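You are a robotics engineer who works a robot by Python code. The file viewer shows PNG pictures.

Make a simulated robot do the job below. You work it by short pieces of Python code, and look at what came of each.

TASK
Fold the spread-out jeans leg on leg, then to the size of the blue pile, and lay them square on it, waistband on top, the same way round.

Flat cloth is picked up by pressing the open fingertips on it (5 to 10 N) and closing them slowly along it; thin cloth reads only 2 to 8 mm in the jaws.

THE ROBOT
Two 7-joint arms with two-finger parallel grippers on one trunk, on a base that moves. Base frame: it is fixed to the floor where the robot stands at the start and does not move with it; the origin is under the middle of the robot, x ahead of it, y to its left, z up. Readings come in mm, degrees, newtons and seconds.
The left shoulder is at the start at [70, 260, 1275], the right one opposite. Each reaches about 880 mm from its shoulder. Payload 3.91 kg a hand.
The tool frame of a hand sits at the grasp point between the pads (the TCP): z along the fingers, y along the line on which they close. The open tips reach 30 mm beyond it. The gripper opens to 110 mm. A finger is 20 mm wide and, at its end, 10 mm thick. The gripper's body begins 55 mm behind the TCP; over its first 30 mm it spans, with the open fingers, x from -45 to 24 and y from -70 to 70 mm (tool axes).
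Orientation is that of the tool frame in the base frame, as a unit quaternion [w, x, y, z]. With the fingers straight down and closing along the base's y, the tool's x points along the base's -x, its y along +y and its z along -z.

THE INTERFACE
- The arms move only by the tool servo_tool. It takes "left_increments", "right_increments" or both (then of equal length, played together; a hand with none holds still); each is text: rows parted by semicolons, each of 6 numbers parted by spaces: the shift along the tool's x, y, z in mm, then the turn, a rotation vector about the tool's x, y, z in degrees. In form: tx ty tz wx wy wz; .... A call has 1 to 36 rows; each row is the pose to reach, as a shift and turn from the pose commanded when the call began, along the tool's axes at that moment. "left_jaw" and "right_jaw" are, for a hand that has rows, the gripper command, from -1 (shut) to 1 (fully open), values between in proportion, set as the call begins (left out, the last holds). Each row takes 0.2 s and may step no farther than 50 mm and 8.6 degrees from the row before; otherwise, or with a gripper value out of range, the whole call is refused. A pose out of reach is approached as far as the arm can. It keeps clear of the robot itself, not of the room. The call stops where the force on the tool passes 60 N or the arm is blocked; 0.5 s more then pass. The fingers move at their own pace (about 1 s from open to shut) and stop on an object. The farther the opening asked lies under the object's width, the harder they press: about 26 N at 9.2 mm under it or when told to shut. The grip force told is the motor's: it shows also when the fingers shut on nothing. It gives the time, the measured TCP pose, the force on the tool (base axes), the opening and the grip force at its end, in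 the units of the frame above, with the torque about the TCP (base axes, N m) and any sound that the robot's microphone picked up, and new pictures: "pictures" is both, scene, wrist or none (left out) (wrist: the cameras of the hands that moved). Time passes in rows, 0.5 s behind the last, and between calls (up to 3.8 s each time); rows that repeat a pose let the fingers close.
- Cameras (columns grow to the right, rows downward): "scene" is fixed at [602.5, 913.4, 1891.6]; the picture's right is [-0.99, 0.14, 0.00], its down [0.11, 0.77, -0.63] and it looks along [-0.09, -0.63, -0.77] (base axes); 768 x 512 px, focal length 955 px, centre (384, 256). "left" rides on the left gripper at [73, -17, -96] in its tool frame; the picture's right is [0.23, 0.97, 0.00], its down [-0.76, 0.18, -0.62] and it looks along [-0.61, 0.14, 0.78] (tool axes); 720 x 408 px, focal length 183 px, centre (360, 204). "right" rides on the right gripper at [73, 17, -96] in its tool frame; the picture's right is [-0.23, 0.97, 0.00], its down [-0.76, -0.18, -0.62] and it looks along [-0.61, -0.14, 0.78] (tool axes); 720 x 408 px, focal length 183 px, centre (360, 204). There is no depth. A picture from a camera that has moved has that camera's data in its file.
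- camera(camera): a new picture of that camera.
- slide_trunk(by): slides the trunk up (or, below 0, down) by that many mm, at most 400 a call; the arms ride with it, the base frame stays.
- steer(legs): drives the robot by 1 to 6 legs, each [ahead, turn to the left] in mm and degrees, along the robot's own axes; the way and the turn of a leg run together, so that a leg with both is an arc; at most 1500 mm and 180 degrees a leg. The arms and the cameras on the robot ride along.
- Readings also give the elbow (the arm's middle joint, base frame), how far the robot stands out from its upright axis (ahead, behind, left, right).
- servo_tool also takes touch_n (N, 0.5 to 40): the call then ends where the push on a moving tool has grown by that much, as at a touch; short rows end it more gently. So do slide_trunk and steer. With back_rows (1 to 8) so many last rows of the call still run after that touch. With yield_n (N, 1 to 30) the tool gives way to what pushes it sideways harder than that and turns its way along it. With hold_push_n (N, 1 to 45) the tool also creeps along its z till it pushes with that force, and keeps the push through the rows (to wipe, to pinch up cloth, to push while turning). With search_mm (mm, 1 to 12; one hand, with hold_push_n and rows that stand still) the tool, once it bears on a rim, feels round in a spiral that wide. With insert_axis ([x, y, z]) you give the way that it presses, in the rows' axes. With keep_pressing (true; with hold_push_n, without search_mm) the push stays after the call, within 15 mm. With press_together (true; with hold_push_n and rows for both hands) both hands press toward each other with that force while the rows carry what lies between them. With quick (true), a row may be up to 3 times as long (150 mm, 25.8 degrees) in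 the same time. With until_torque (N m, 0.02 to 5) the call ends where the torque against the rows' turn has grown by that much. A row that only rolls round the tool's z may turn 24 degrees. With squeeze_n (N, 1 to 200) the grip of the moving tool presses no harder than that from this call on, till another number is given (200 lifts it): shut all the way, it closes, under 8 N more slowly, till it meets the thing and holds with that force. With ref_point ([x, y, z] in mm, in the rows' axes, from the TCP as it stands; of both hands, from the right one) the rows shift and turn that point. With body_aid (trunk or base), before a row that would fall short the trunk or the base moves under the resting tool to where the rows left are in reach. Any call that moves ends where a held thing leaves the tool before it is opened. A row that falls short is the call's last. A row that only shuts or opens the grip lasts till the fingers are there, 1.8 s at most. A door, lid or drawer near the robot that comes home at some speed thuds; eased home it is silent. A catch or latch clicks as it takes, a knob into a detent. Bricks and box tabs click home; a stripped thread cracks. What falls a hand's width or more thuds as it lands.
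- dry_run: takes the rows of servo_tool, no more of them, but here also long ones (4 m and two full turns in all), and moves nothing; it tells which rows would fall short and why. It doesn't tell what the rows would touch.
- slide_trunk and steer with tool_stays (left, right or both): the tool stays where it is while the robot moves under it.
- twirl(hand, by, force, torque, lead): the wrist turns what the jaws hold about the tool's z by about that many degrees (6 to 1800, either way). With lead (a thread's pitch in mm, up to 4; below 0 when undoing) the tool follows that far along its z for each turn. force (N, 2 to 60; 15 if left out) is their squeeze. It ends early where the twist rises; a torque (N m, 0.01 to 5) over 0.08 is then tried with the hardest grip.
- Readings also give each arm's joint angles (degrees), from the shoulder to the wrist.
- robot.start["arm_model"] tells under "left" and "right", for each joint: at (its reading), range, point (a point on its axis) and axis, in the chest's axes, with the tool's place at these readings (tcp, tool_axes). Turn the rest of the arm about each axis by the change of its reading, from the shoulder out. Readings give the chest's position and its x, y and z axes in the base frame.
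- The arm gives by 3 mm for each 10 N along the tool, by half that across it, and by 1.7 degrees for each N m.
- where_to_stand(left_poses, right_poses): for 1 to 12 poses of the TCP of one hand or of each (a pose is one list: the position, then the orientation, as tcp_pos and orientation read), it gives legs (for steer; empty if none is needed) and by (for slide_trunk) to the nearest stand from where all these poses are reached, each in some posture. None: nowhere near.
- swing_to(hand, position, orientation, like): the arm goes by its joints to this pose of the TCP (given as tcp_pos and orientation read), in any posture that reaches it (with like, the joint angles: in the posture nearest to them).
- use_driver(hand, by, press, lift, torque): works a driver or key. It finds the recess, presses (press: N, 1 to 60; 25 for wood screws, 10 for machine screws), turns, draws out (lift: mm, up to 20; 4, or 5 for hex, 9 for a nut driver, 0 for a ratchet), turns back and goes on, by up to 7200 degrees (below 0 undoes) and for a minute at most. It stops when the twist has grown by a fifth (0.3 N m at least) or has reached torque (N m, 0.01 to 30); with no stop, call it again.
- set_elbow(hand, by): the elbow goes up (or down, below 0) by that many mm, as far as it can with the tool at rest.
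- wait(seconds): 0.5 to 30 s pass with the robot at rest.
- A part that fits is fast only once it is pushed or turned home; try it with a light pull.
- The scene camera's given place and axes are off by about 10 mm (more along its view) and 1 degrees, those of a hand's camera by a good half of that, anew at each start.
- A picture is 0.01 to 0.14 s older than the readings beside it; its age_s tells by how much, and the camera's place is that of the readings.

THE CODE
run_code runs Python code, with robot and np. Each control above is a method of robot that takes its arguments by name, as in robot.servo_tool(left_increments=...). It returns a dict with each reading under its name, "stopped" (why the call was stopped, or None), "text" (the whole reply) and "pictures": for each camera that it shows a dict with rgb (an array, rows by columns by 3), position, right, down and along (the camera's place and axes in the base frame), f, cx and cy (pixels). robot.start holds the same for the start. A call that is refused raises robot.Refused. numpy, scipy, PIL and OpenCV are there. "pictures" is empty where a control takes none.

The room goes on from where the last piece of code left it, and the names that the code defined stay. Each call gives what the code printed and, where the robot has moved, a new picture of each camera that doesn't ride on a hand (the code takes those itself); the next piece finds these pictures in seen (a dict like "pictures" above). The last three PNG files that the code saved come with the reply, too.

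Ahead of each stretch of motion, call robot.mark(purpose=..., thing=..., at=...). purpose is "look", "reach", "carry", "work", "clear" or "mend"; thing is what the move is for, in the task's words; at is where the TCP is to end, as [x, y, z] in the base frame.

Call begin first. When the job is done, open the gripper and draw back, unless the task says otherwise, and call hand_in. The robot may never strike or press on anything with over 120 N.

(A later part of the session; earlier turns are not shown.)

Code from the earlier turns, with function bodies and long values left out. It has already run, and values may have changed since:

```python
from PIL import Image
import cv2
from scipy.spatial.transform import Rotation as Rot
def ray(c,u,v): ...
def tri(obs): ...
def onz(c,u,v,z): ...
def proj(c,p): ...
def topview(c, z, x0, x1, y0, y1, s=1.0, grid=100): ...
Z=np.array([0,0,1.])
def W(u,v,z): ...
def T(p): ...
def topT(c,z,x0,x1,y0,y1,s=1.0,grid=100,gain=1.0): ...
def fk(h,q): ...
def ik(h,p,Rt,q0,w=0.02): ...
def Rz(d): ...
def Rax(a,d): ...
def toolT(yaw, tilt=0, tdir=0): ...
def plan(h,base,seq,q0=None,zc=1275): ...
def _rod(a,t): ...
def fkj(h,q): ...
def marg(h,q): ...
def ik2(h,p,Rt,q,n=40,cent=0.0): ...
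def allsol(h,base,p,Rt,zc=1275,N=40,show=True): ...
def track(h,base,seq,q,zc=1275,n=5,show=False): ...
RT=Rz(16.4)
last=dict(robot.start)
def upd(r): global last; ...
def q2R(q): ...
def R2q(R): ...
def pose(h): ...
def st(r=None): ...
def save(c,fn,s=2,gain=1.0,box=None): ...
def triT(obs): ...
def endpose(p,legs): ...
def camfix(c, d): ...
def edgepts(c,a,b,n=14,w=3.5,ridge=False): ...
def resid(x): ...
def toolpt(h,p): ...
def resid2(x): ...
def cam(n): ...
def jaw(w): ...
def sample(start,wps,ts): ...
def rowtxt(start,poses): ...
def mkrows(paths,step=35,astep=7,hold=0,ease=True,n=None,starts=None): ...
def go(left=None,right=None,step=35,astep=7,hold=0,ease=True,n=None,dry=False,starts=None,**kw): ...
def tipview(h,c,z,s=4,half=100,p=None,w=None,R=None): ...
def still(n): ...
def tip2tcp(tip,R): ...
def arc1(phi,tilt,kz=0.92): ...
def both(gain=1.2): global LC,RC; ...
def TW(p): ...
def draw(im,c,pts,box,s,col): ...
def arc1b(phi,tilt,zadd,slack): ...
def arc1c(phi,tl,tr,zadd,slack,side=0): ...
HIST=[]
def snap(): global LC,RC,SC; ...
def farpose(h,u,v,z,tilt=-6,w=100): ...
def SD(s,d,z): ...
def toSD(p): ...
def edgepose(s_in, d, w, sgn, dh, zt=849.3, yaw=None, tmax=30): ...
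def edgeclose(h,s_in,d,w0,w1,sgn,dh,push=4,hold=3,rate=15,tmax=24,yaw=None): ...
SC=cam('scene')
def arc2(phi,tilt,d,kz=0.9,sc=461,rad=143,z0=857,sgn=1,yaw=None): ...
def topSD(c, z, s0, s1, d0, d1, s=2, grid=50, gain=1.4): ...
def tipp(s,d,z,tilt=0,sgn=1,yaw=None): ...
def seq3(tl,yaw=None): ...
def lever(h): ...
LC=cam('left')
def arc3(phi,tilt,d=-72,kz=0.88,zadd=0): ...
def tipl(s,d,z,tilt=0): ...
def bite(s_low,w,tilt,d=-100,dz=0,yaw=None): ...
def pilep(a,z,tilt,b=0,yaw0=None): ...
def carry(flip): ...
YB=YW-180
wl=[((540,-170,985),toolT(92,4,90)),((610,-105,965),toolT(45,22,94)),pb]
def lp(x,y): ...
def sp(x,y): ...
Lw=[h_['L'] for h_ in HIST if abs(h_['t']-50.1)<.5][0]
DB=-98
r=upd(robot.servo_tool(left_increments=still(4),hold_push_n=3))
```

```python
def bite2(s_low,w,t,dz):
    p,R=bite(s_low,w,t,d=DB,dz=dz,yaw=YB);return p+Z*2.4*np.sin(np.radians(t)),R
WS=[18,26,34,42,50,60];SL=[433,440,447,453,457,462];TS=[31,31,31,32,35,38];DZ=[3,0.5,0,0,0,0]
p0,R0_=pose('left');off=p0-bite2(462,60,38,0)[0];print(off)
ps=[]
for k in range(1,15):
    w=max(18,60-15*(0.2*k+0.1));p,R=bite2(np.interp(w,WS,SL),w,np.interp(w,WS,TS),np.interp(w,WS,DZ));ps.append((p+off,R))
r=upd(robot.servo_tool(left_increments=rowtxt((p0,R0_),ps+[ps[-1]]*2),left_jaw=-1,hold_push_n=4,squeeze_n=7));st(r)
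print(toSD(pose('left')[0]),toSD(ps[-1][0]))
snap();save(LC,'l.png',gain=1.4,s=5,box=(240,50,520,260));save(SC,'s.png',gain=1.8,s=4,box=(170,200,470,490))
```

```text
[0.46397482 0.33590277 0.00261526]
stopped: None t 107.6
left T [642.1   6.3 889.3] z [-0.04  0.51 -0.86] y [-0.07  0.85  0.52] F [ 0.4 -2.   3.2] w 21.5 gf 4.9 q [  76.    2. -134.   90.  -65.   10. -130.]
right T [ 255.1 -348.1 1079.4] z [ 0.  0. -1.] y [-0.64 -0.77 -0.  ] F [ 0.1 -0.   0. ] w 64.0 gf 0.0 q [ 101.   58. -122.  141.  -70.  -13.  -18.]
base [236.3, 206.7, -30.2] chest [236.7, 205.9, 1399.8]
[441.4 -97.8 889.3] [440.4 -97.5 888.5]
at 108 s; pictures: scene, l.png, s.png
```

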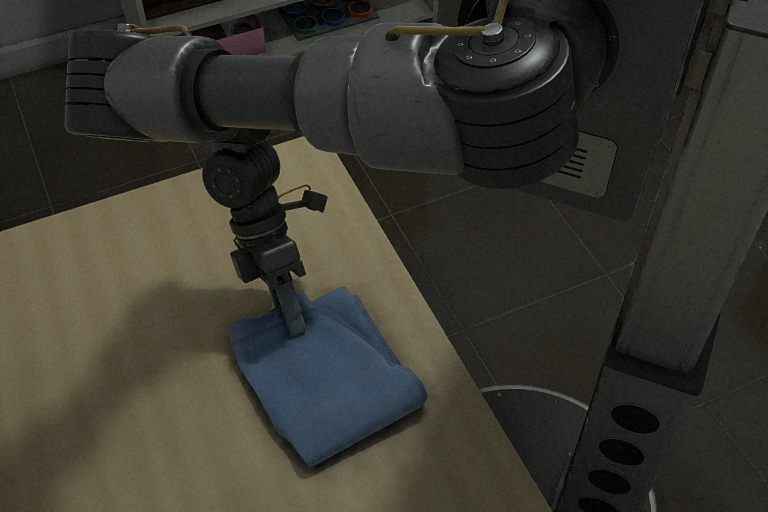

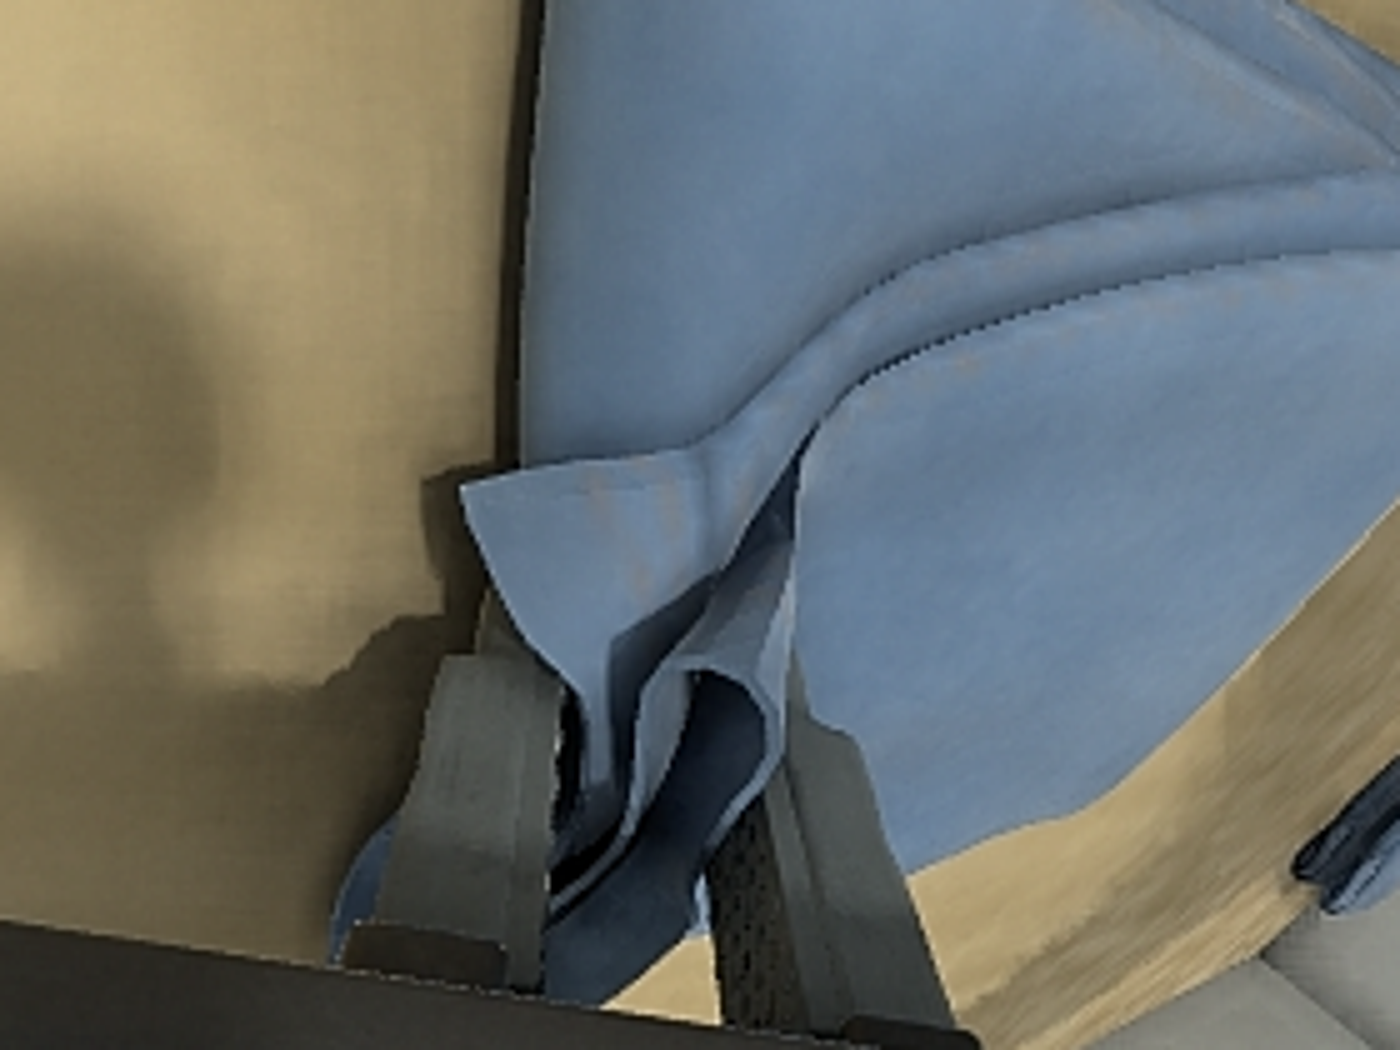

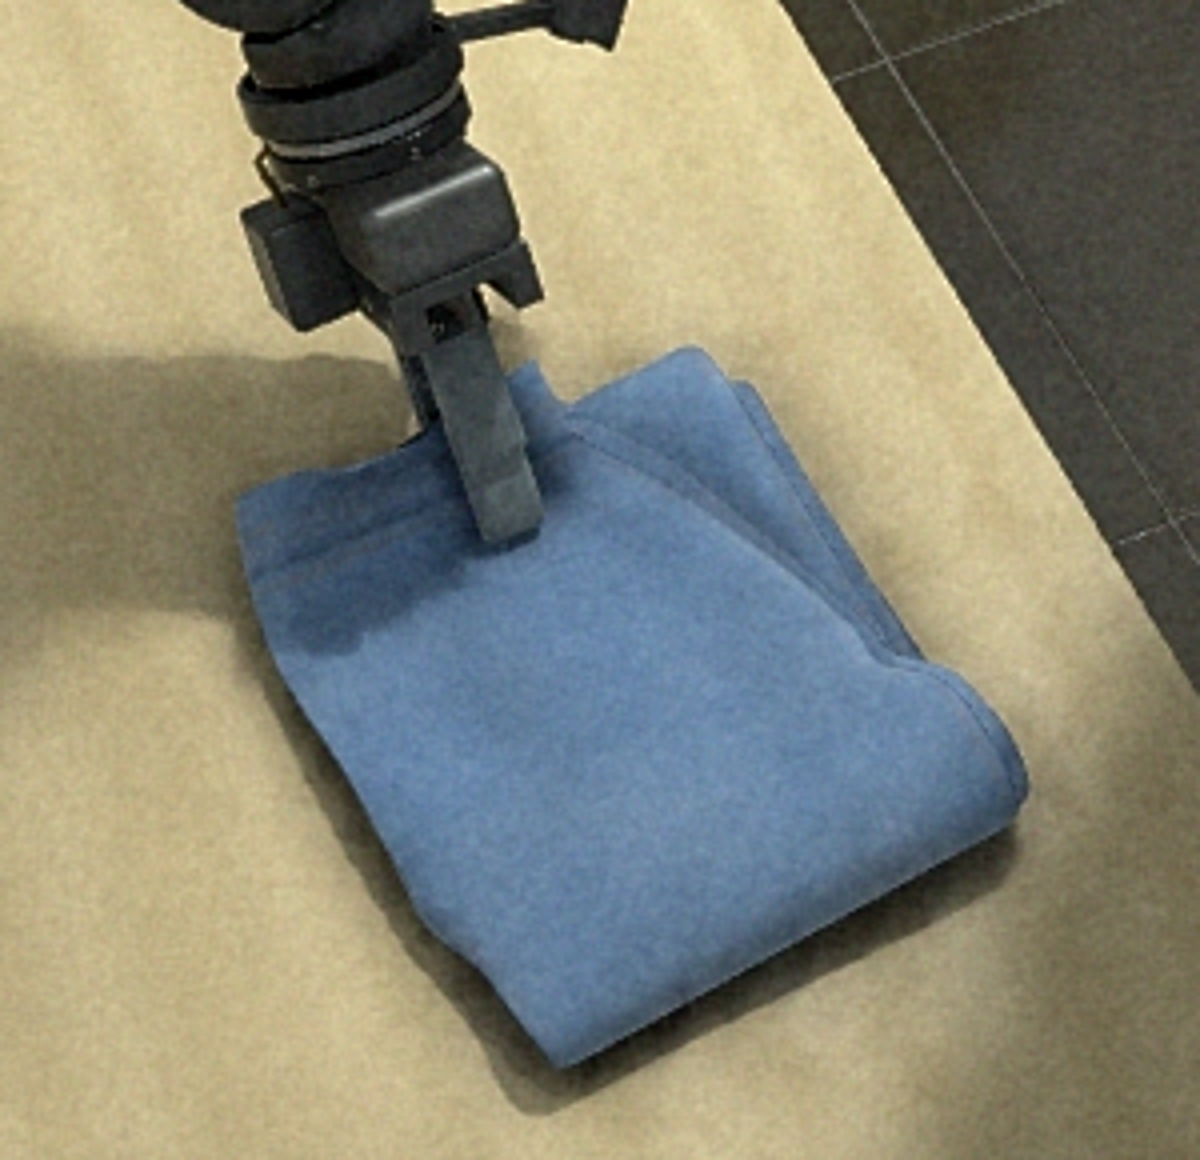

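```python
r=upd(robot.servo_tool(left_increments=still(2),left_jaw=-1,squeeze_n=30));st(r)
robot.mark(purpose='carry',thing='folded jeans',at=[float(x) for x in TW(pilep(-75,905,22,yaw0=YB)[0])])
r=go(left=[tipp(424,DB,890,33,yaw=YB),tipp(412,DB,930,33,yaw=YB)],step=14)
snap();save(LC,'l.png',gain=1.4,s=4,box=(220,20,580,270));save(SC,'s.png',gain=1.8,s=4,box=(170,200,470,490))
```

```text
stopped: None t 109.1
left T [641.9   6.8 890. ] z [-0.04  0.52 -0.85] y [-0.07  0.85  0.52] F [ 0.6 -0.7  5.6] w 14.5 gf 22.5 q [  76.    2. -134.   90.  -66.   10. -130.]
right T [ 254.9 -348.  1079.4] z [ 0.  0. -1.] y [-0.64 -0.77 -0.  ] F [-0.2  0.2 -0.1] w 64.0 gf 0.0 q [ 101.   58. -122.  141.  -70.  -13.  -18.]
base [236.3, 206.7, -30.2] chest [236.5, 205.9, 1399.8]
stopped: None t 111.0
left T [641.7  20.6 953.1] z [-0.05  0.54 -0.84] y [-0.07  0.84  0.54] F [ 0.7  0.2 -2.3] w 13.1 gf 19.0 q [  82.    7. -128.  103.  -71.   11. -124.]
right T [ 255.6 -347.8 1079.6] z [ 0.  0. -1.] y [-0.64 -0.77 -0.  ] F [0.1 0.1 0.1] w 64.0 gf 0.1 q [ 101.   58. -122.  141.  -70.  -14.  -18.]
base [236.3, 206.7, -30.2] chest [237.2, 206.4, 1400.0]
at 111 s; pictures: scene, l.png, s.png
```

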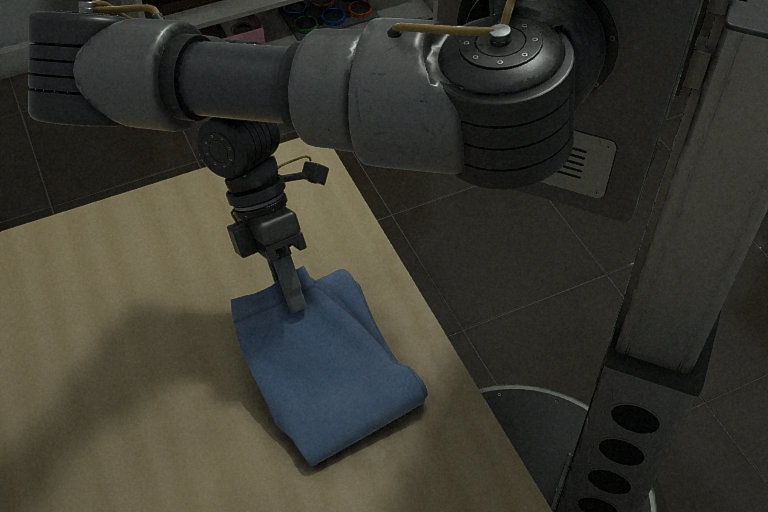

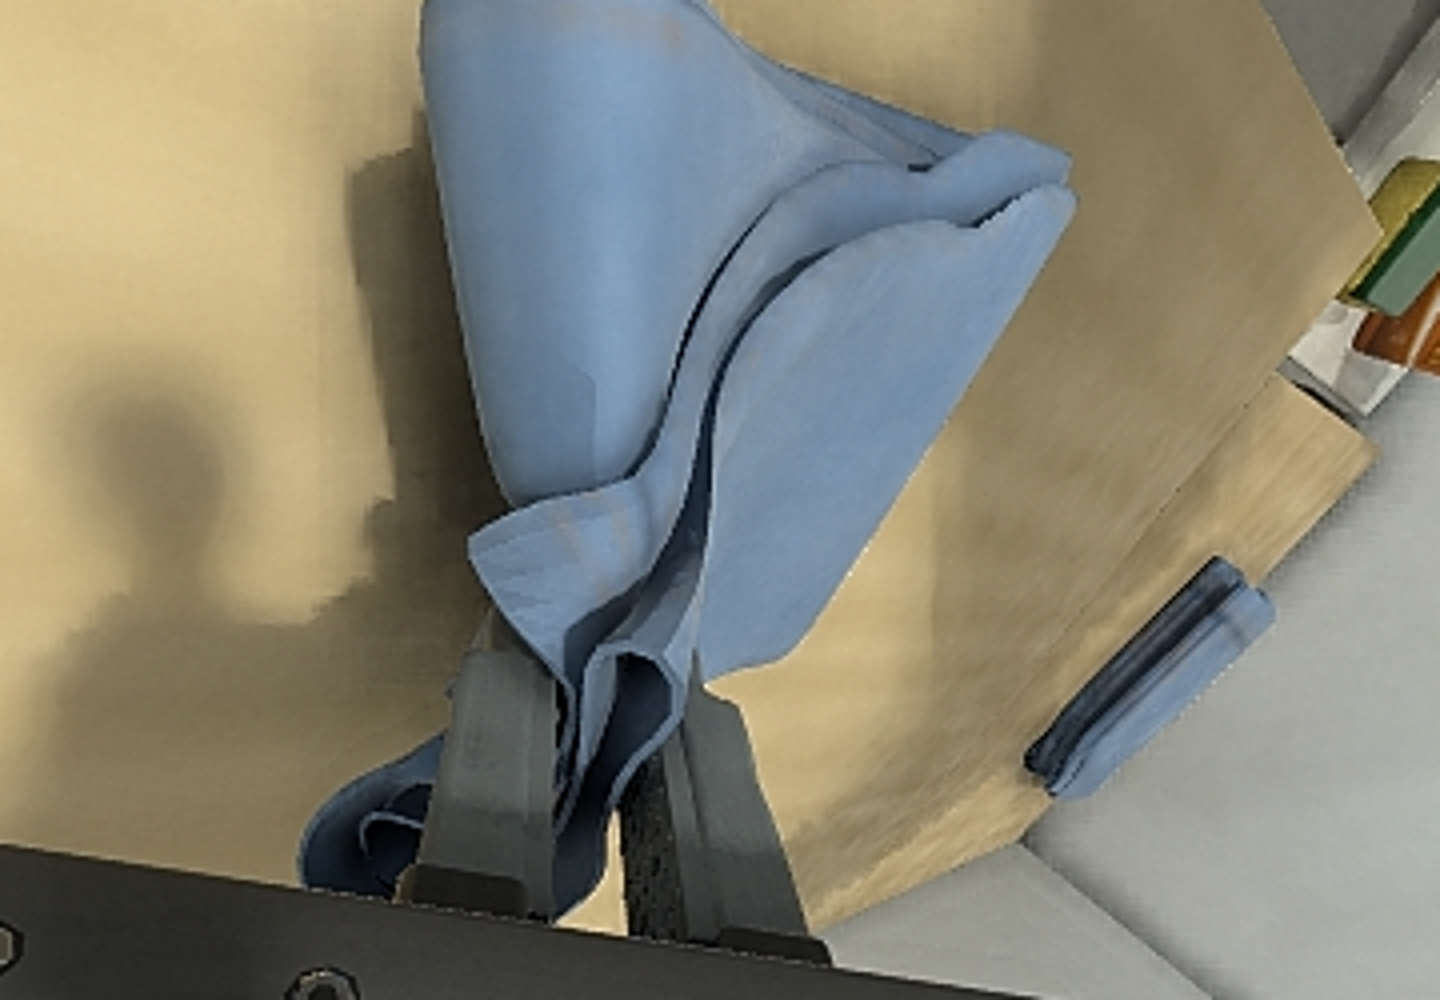

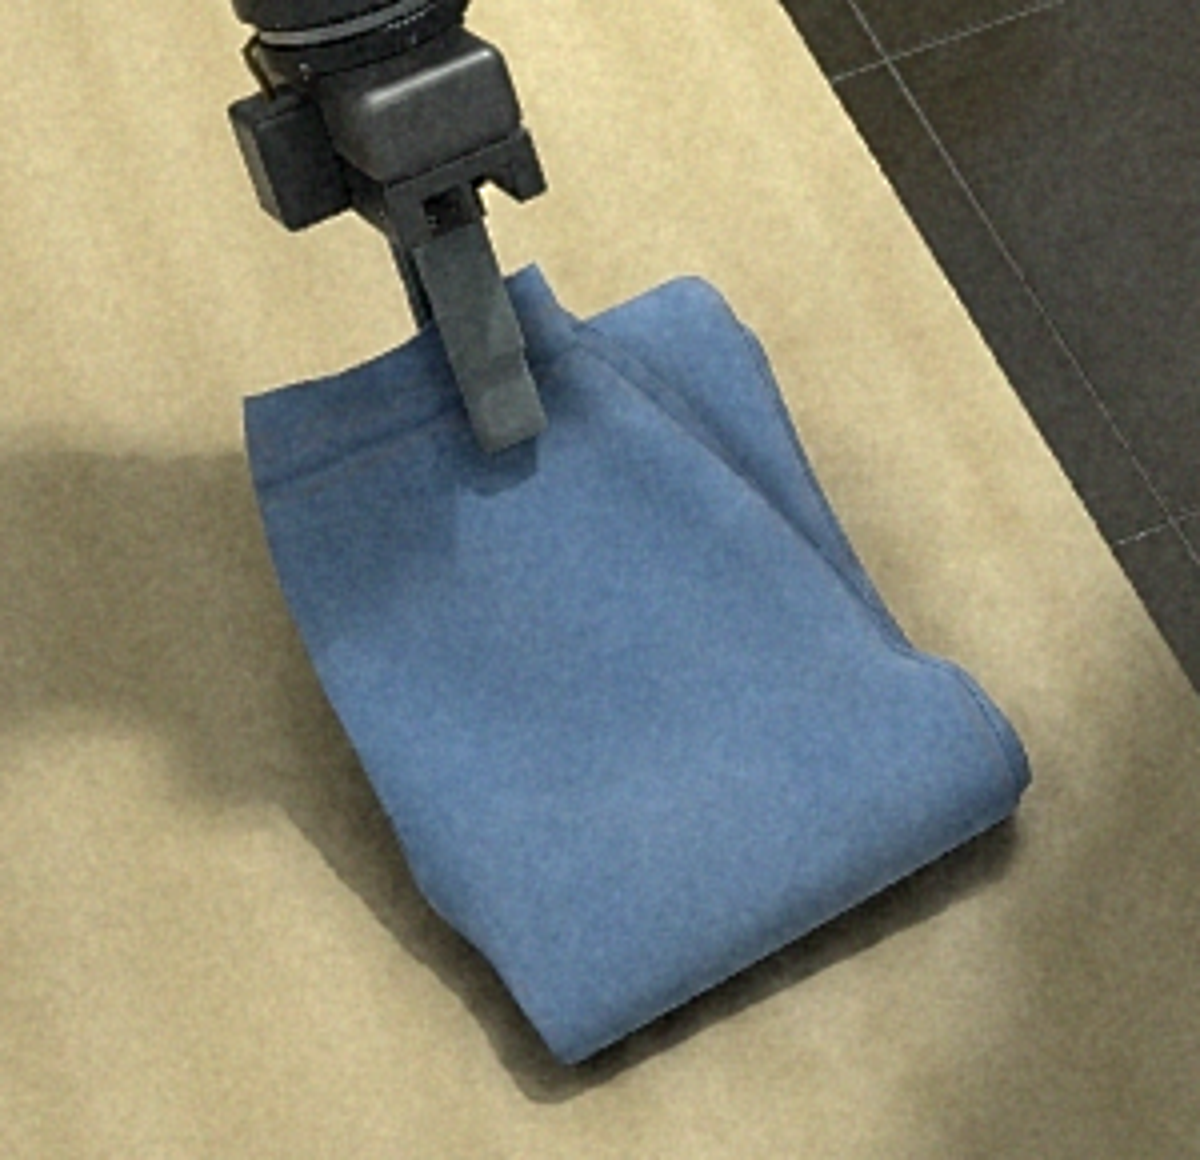

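```python
wl=[tipp(405,DB,995,27,yaw=YB),tipp(412,-92,1055,14,yaw=YB),tipp(430,-50,1112,2,yaw=YB)]
go(wl,step=18,dry=True)
r=go(wl,step=18,left_jaw=-1,squeeze_n=40)
snap();save(LC,'l.png',gain=1.4,s=3,box=(160,0,640,290));save(SC,'s.png',gain=1.8,s=3,box=(70,30,470,430))
```

```text
every row is in reach
stopped: None t 114.3
left T [ 688.6   20.3 1142.3] z [-0.    0.03 -1.  ] y [-0.08  1.    0.03] F [ 0.3 -0.2 -3. ] w 12.2 gf 16.6 q [ 108.   31. -114.  141.  -70.    1. -112.]
right T [ 255.6 -347.7 1079.6] z [ 0.  0. -1.] y [-0.64 -0.77 -0.  ] F [ 0.5 -0.4  0.2] w 64.0 gf 0.1 q [ 101.   58. -122.  141.  -70.  -13.  -18.]
base [236.3, 206.7, -30.2] chest [237.3, 206.6, 1399.5]
at 115 s; pictures: scene, l.png, s.png
```

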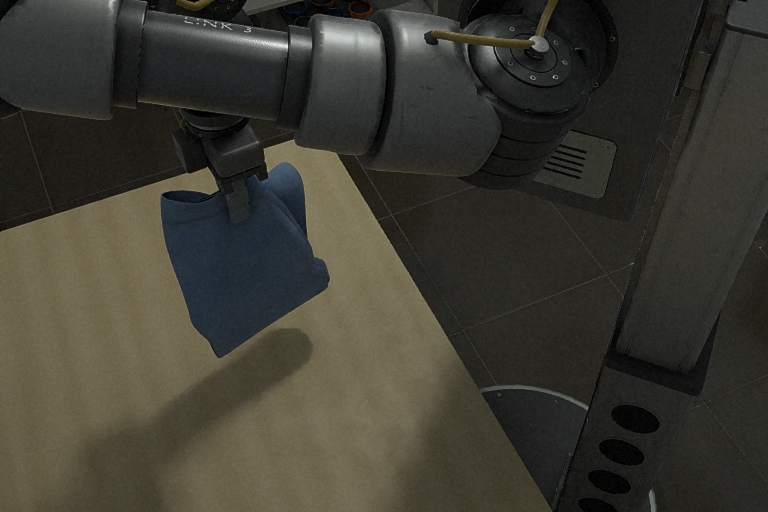

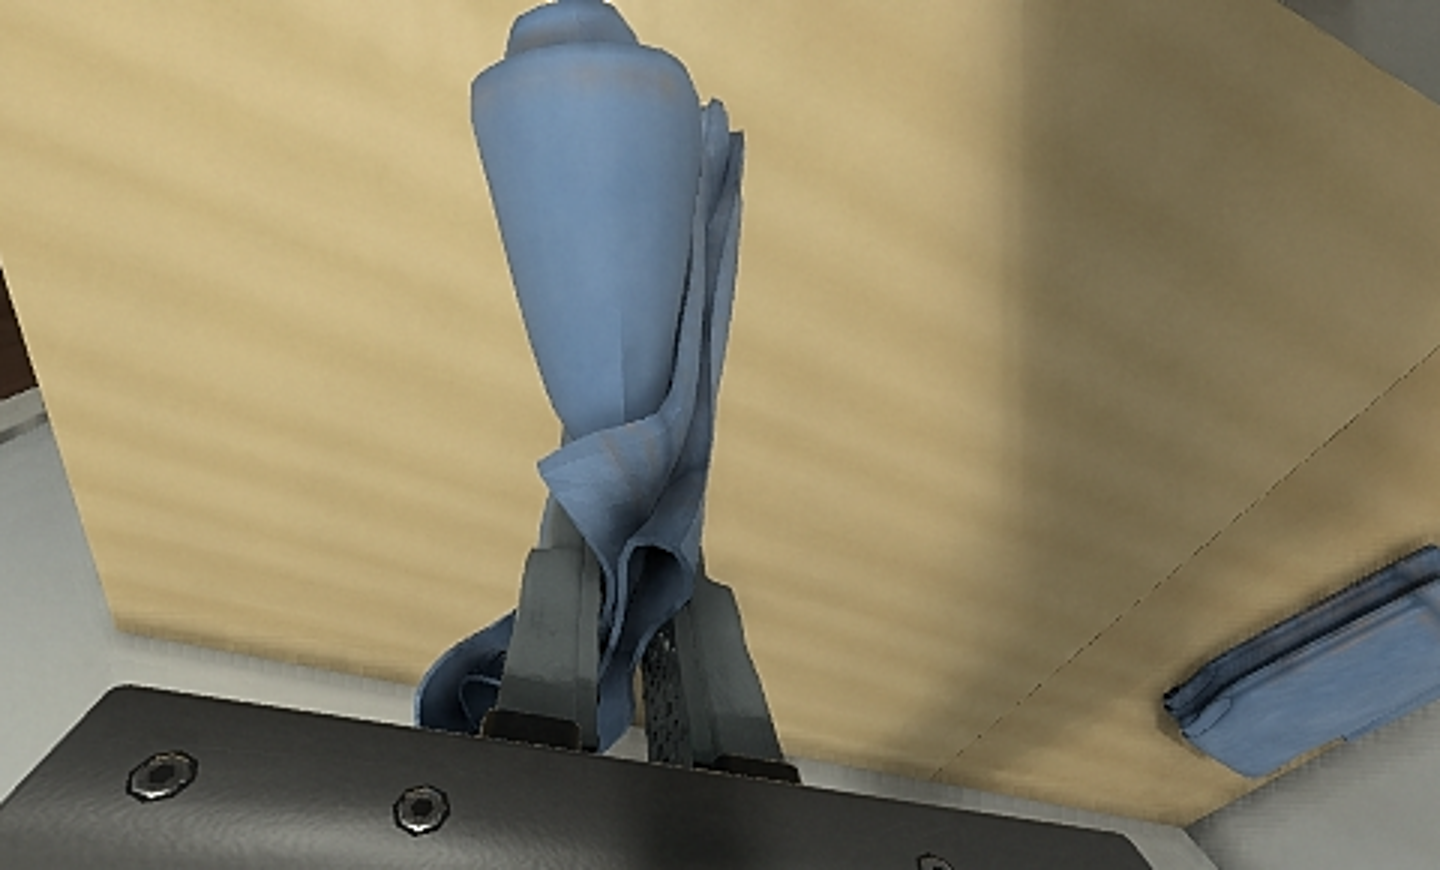

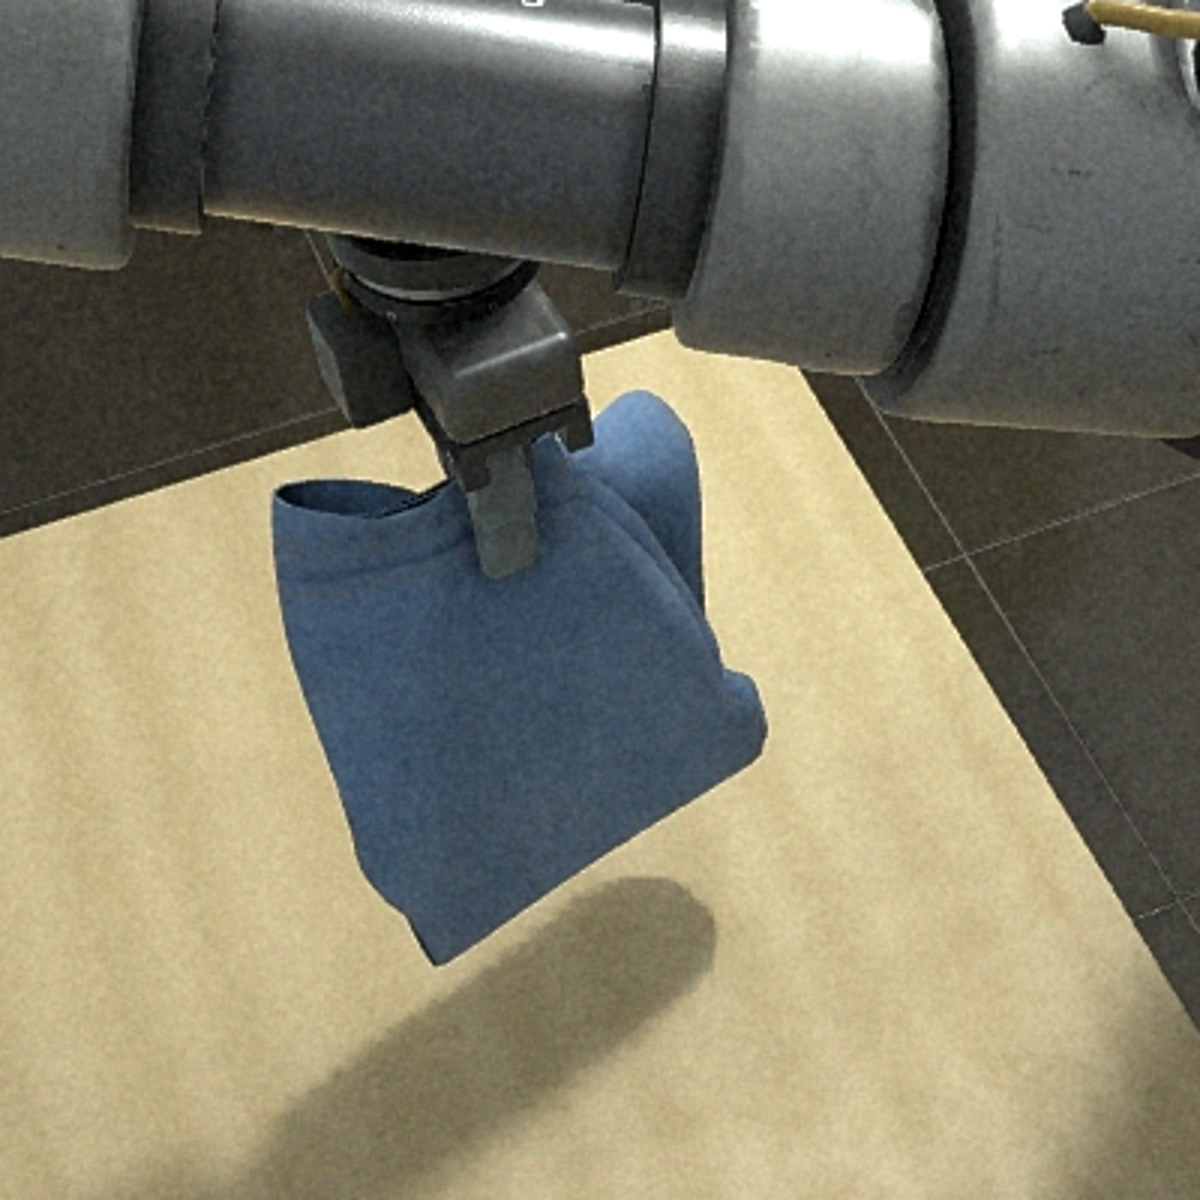

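```python
o,d=ray(SC,70+438/3,30+965/3);o=T(o);d=T(d);print('bottom corner',[np.round(o+d*(vv-o[1])/d[1]) for vv in (25,35,45)])
r=upd(robot.steer(legs=[[0,50]]));st(r);print(T(list(last['robot x, y, heading'][:2])+[0]))
snap();save(LC,'l.png',gain=1.4)
```

```text
bottom corner [array([749.,  25., 877.]), array([750.,  35., 892.]), array([751.,  45., 906.])]
stopped: None t 120.7
left T [ 624.3  376.2 1142. ] z [-0.03  0.02 -1.  ] y [-0.82  0.57  0.03] F [ 0.2  0.2 -3. ] w 11.0 gf 25.8 q [ 108.   31. -113.  141.  -70.    1. -112.]
right T [ 640.9 -191.9 1079.7] z [ 0.  0. -1.] y [ 0.2  -0.98 -0.  ] F [0.2 0.1 0.1] w 64.0 gf 0.2 q [ 101.   58. -122.  141.  -70.  -13.  -18.]
base [239.1, 207.9, 20.6] chest [237.2, 207.2, 1399.5]
[288.07076019 131.93353298   0.        ]
at 122 s; pictures: scene, l.png
```

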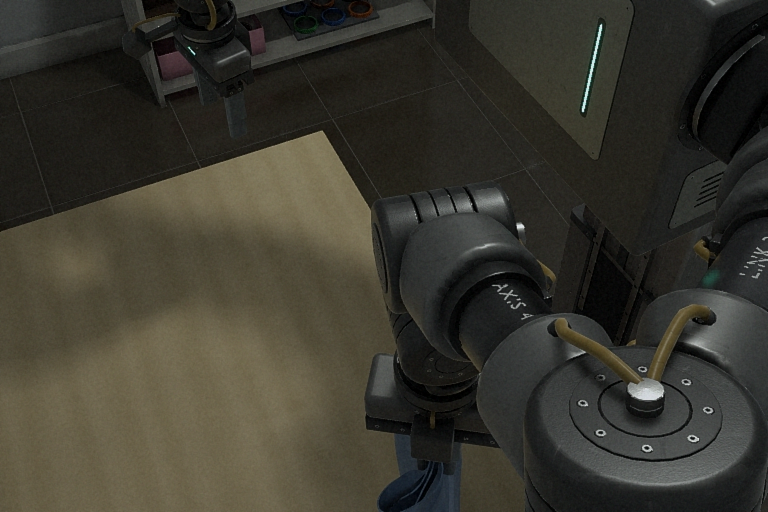

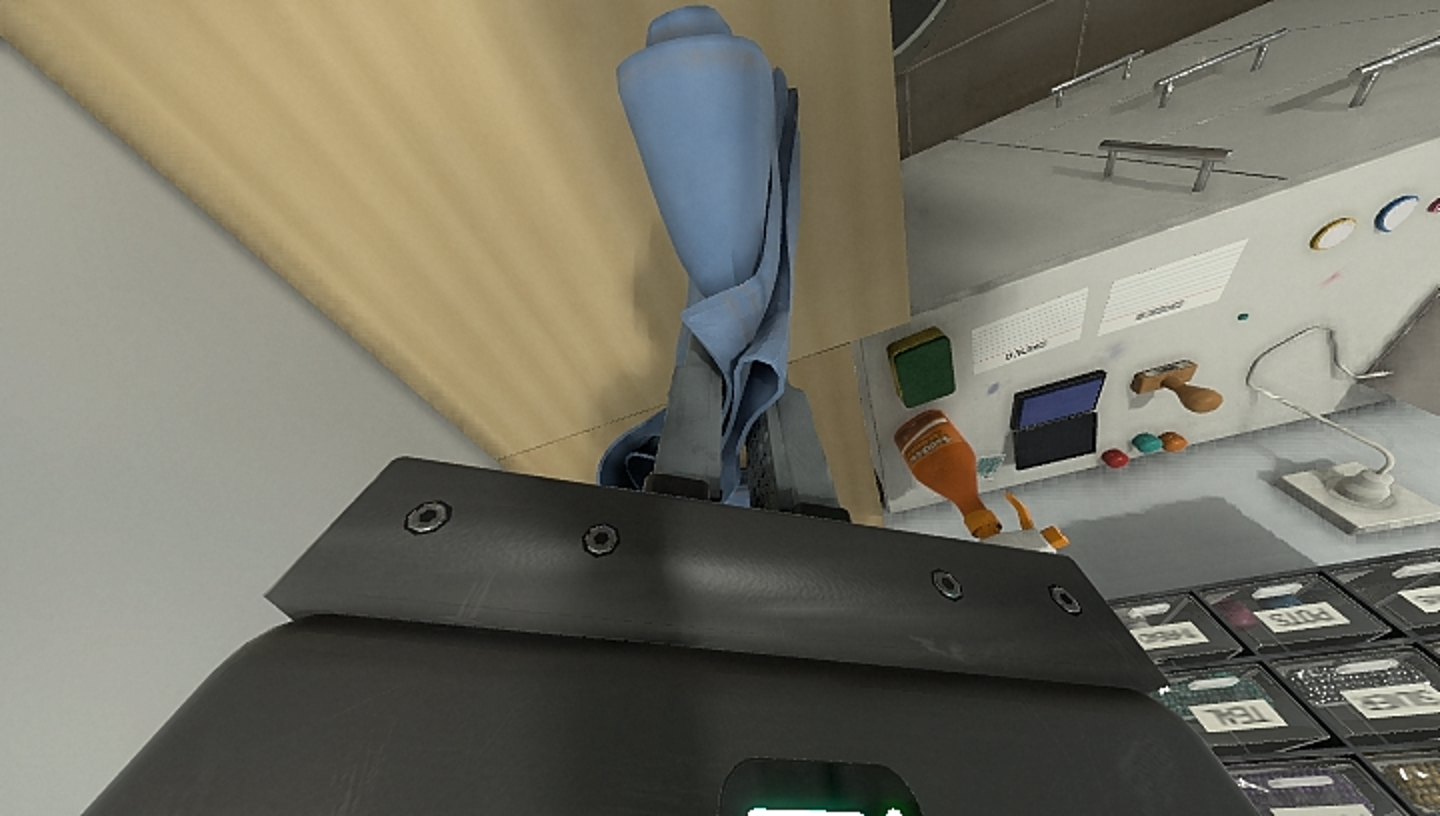

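```python
wl=[((715,520,1166),toolT(122)),((790,680,1172),toolT(190)),pilep(60,1140,3,yaw0=YB)]
print(np.round(wl[-1][0]))
rr=go(wl,astep=8.2,dry=True)
if 'every row' in rr['text']:
    r=go(wl,astep=8.2)
    snap();save(LC,'l.png',gain=1.4)
    Image.fromarray(topT(LC,893,560,1000,620,1020,2.4,grid=50,gain=1.5)).save('t.png')
```

```text
[ 832.  787. 1170.]
left hand would fall short: row 27 (row 27: joint 3, 7 at its end (1 is at the shoulder); short by 8.0 mm and 211.0 degrees; another posture of the arm reaches the last pose; with body_aid the robot looks for a place from which the rows are in reach)
at 124 s; pictures: scene
```

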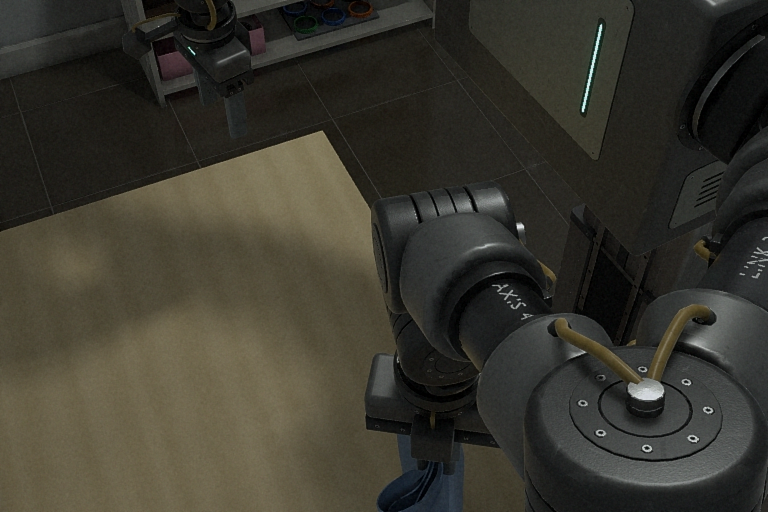

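```python
def rowtxt(start,poses):
    out=[];prev=np.zeros(3)
    for p,R in poses:
        d=start[1].T@(p-start[0]);w=np.degrees(Rot.from_matrix(start[1].T@R).as_rotvec());n=np.linalg.norm(w)
        if n>90:
            w2=w*(n-360)/n
            if np.linalg.norm(w2-prev)<np.linalg.norm(w-prev): w=w2
        prev=w;out.append(' '.join('%.2f'%x for x in np.r_[d,w]))
    return '; '.join(out)
rr=go(wl,astep=8.0,dry=True)
if 'every row' in rr['text']:
    r=go(wl,astep=8.0)
    snap();save(LC,'l.png',gain=1.4)
    Image.fromarray(topT(LC,893,560,1000,620,1020,2.4,grid=50,gain=1.5)).save('t.png')
```

```text
every row is in reach
stopped: None t 131.4
left T [ 832.3  786.4 1169.8] z [ 0.05 -0.01 -1.  ] y [ 0.97 -0.23  0.05] F [ 0.2  0.  -2.9] w 10.0 gf 26.0 q [ 102.   41. -130.   32.  -77.   33.  -26.]
right T [ 640.8 -192.  1079.7] z [ 0.  0. -1.] y [ 0.2  -0.98 -0.  ] F [ 0.1 -0.1  0.2] w 64.0 gf 0.0 q [ 101.   58. -122.  141.  -70.  -13.  -18.]
base [239.1, 207.8, 20.6] chest [237.3, 207.1, 1400.1]
at 132 s; pictures: scene, l.png, t.png
```

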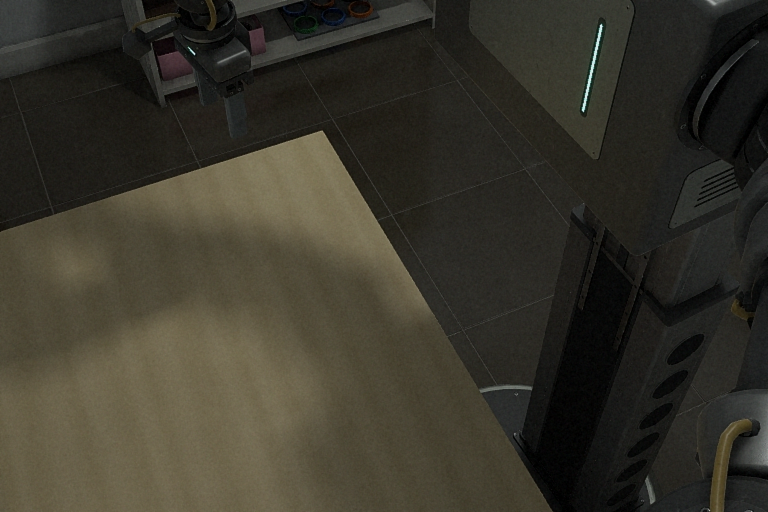

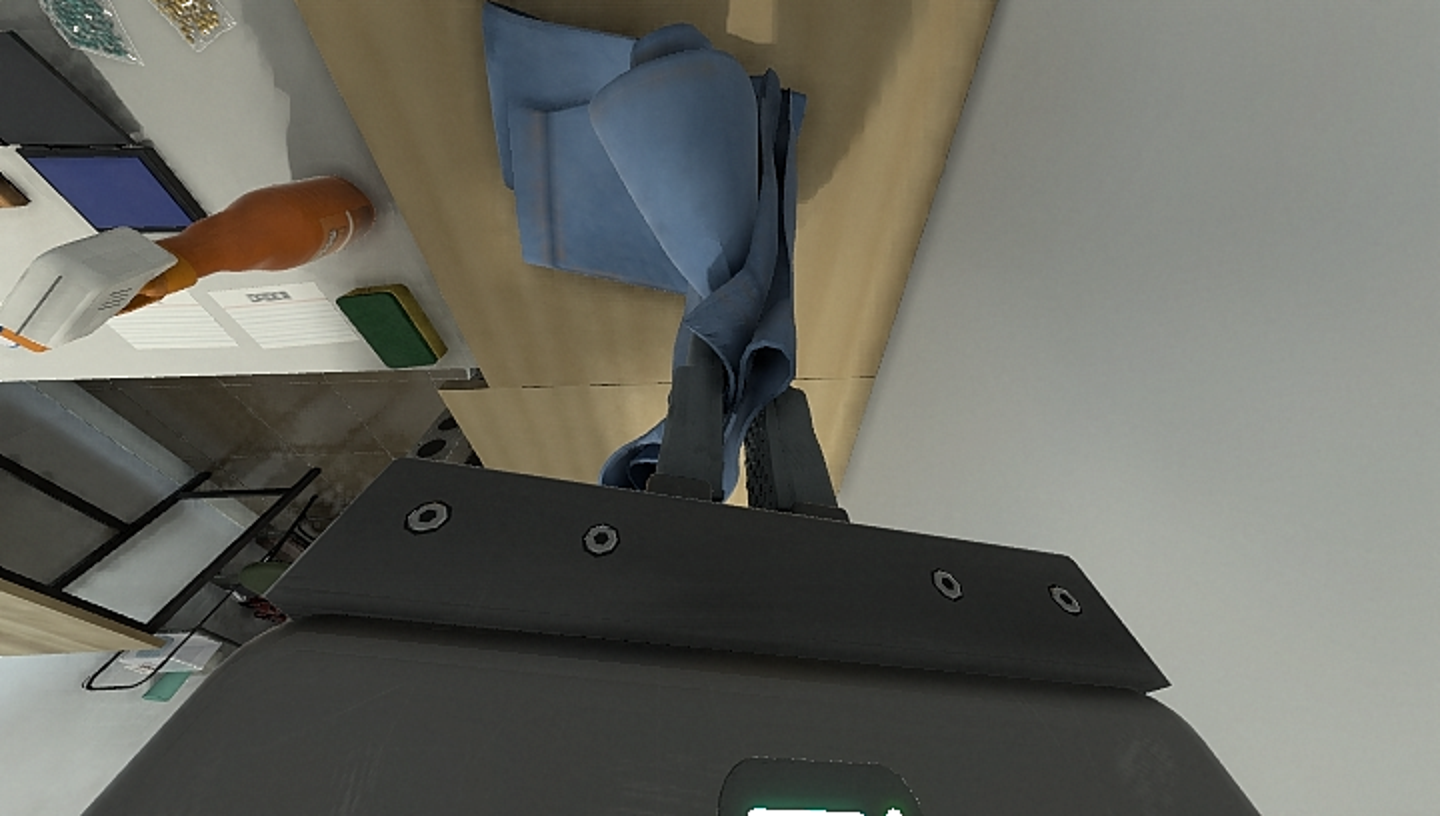

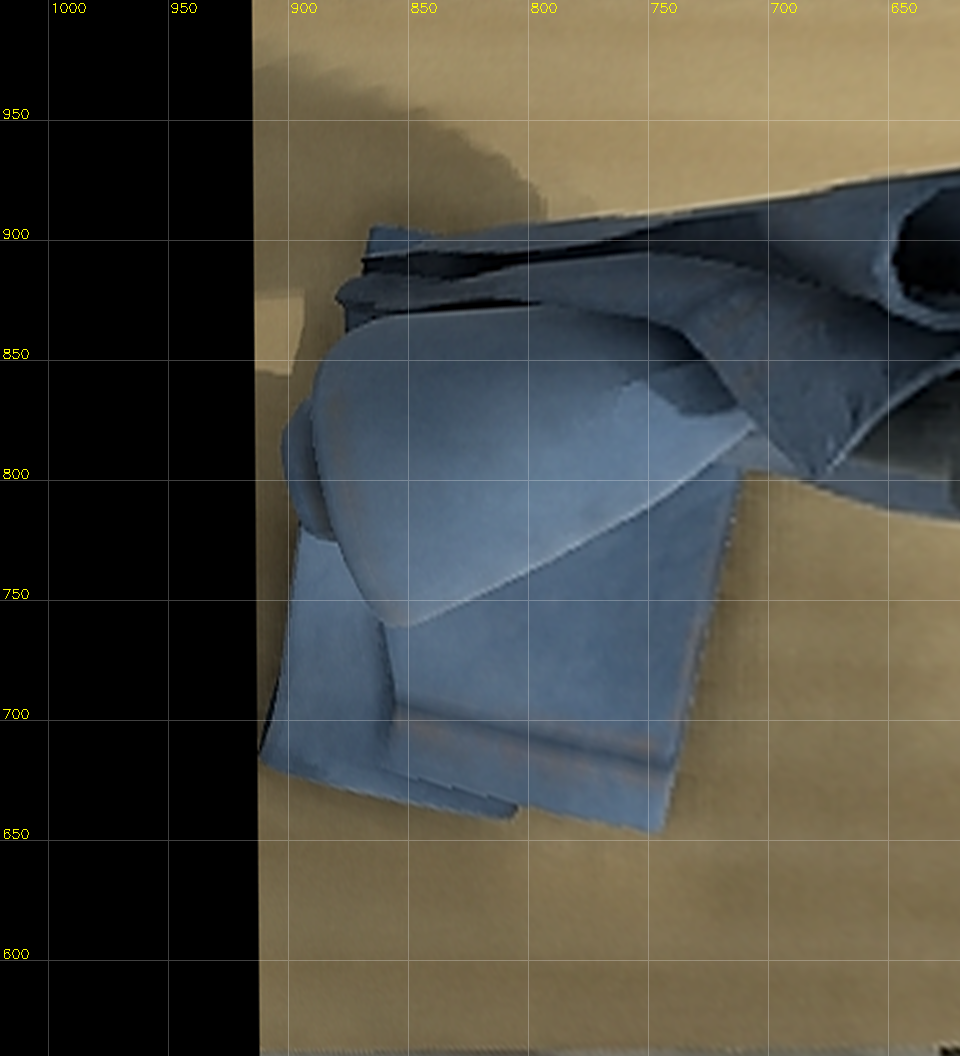

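```python
PC=np.array([775,806.5,0.]);PA=-12.4
def pp(a,z,t,b=-3): return pilep(a,z,t,b=b,yaw0=YB)
w1=[pp(76,1108,11),pp(62,1082,15),pp(25,1052,19)]
w2=[pp(-20,1000,23),pp(-52,950,25),pp(-66,908,25)]
rr=go(w1+w2,step=14,dry=True)
if 'every row' in rr['text']:
    r=go(w1,step=14)
    snap();save(LC,'l.png',gain=1.4,s=3,box=(140,0,560,270));print(T(last['left_elbow']))
```

```text
every row is in reach
stopped: None t 136.6
left T [ 788.8  800.4 1081.4] z [ 0.32 -0.07 -0.95] y [ 0.92 -0.2   0.33] F [ 0.2  0.  -1.8] w 9.8 gf 25.6 q [  91.   67. -108.   66.  -56.   12.  -14.]
right T [ 640.7 -192.1 1079.6] z [ 0.  0. -1.] y [ 0.2  -0.98 -0.  ] F [ 0.2 -0.2  0. ] w 64.0 gf 0.0 q [ 101.   58. -122.  141.  -70.  -13.  -18.]
base [239.1, 207.8, 20.6] chest [237.3, 206.9, 1400.1]
[ 484.19243662  745.52484487 1393.        ]
at 137 s; pictures: scene, l.png
```

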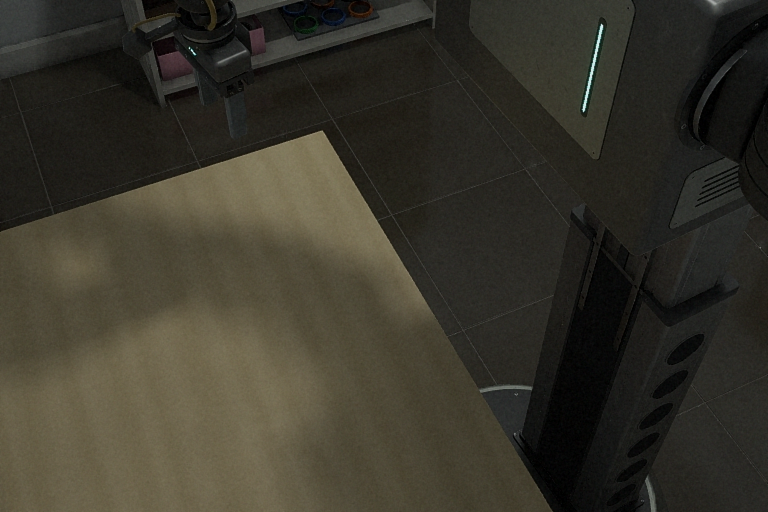

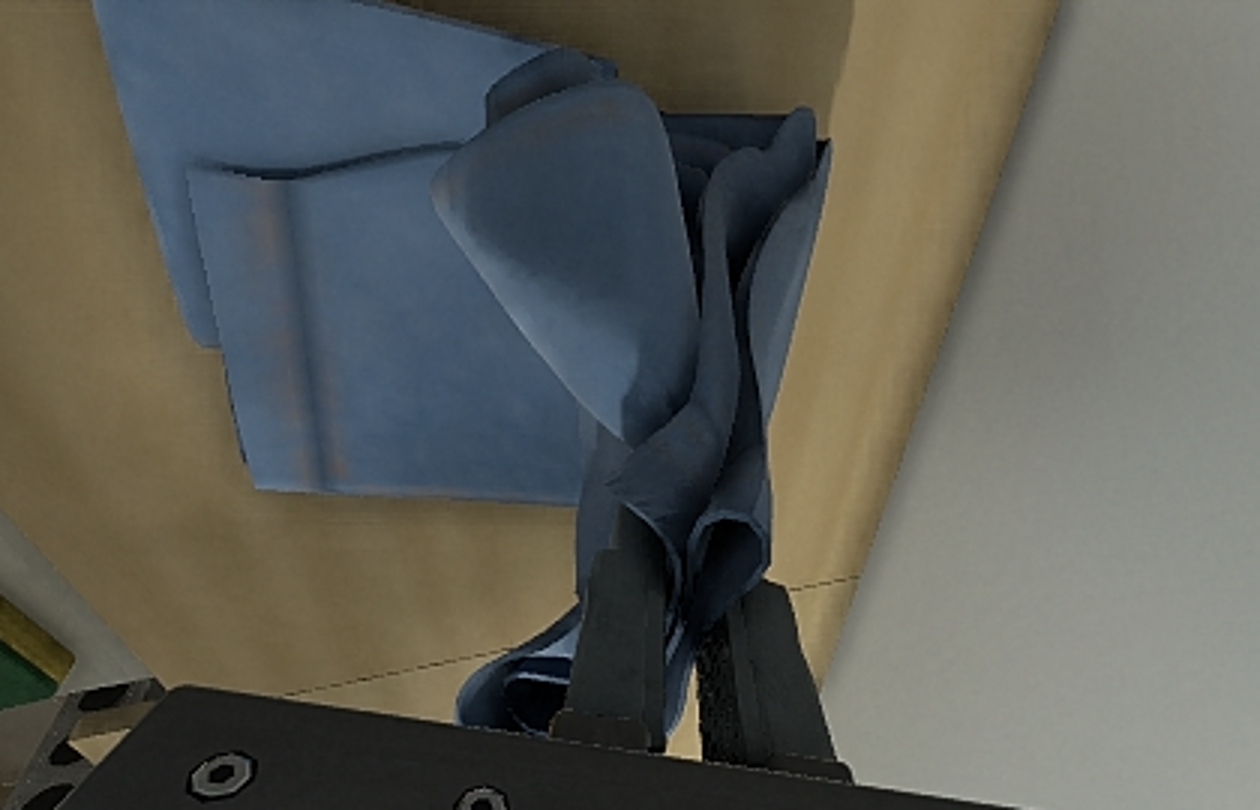

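```python
dP=np.array([np.cos(np.radians(PA)),np.sin(np.radians(PA)),0]);eP=np.array([-dP[1],dP[0],0])
def toP(p): p=np.array(p,float);return np.round([(p-PC)@dP,(p-PC)@eP,p[2]],1)
for z in (900,915,930): print(toP(T(onz(LC,140+830/3,142/3,z))),toP(T(onz(LC,140+805/3,108/3,z))))
w2=[pp(-20,1000,23),pp(-50,952,25),pp(-62,912,25)]
r=go(w2,step=14)
def topP(c,z,s=3,gain=1.5,half=170,grid=20):
    aa=np.arange(half,-half,-1/s);bb=np.arange(half,-half,-1/s);A_,B_=np.meshgrid(aa,bb,indexing='ij')
    P=(PC+A_[...,None]*dP+B_[...,None]*eP+Z*z)@RT.T
    uv,zz=proj(c,P);uv[zz<=0]=-100;uv-=0.5
    im=cv2.remap(np.clip(c['rgb']*float(gain),0,255).astype(np.uint8),uv[...,0].astype(np.float32),uv[...,1].astype(np.float32),cv2.INTER_CUBIC)
    ov=im.copy()
    for x in range(-160,161,grid):
        k=int((half-x)*s);cv2.line(ov,(0,k),(im.shape[1],k),(255,255,255),1);cv2.line(ov,(k,0),(k,im.shape[0]),(255,255,255),1)
    im=cv2.addWeighted(ov,0.2,im,0.8,0)
    for x in range(-160,161,40):
        k=int((half-x)*s);cv2.putText(im,str(x),(2,k-2),0,0.45,(255,255,0),1);cv2.putText(im,str(x),(k+2,12),0,0.45,(255,255,0),1)
    cv2.rectangle(im,(int((half-88)*s),int((half-116)*s)),(int((half+88)*s),int((half+116)*s)),(255,0,0),1)
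    return im
snap();save(LC,'l.png',gain=1.4);print(T(last['left_elbow']))
Image.fromarray(topP(LC,905)).save('t.png')
```

```text
[123.3  90.7 900. ] [107.7  97.3 900. ]
[114.3  89.1 915. ] [ 99.5  95.4 915. ]
[105.2  87.6 930. ] [ 91.4  93.5 930. ]
stopped: None t 140.9
left T [699.3 820.4 949.5] z [ 0.44 -0.09 -0.9 ] y [ 0.87 -0.19  0.45] F [-3.   1.4 20.9] w 11.3 gf 25.9 q [  68.   75. -112.   70.  -20.   14.  -12.]
right T [ 638.3 -194.6 1079.5] z [ 0.  0. -1.] y [ 0.2  -0.98 -0.  ] F [ 0.   0.1 -0.1] w 64.0 gf 0.1 q [ 101.   58. -122.  141.  -70.  -13.  -18.]
base [239.1, 207.8, 20.6] chest [235.0, 202.5, 1399.0]
[ 421.97755202  760.81268758 1340.        ]
at 141 s; pictures: scene, l.png, t.png
```

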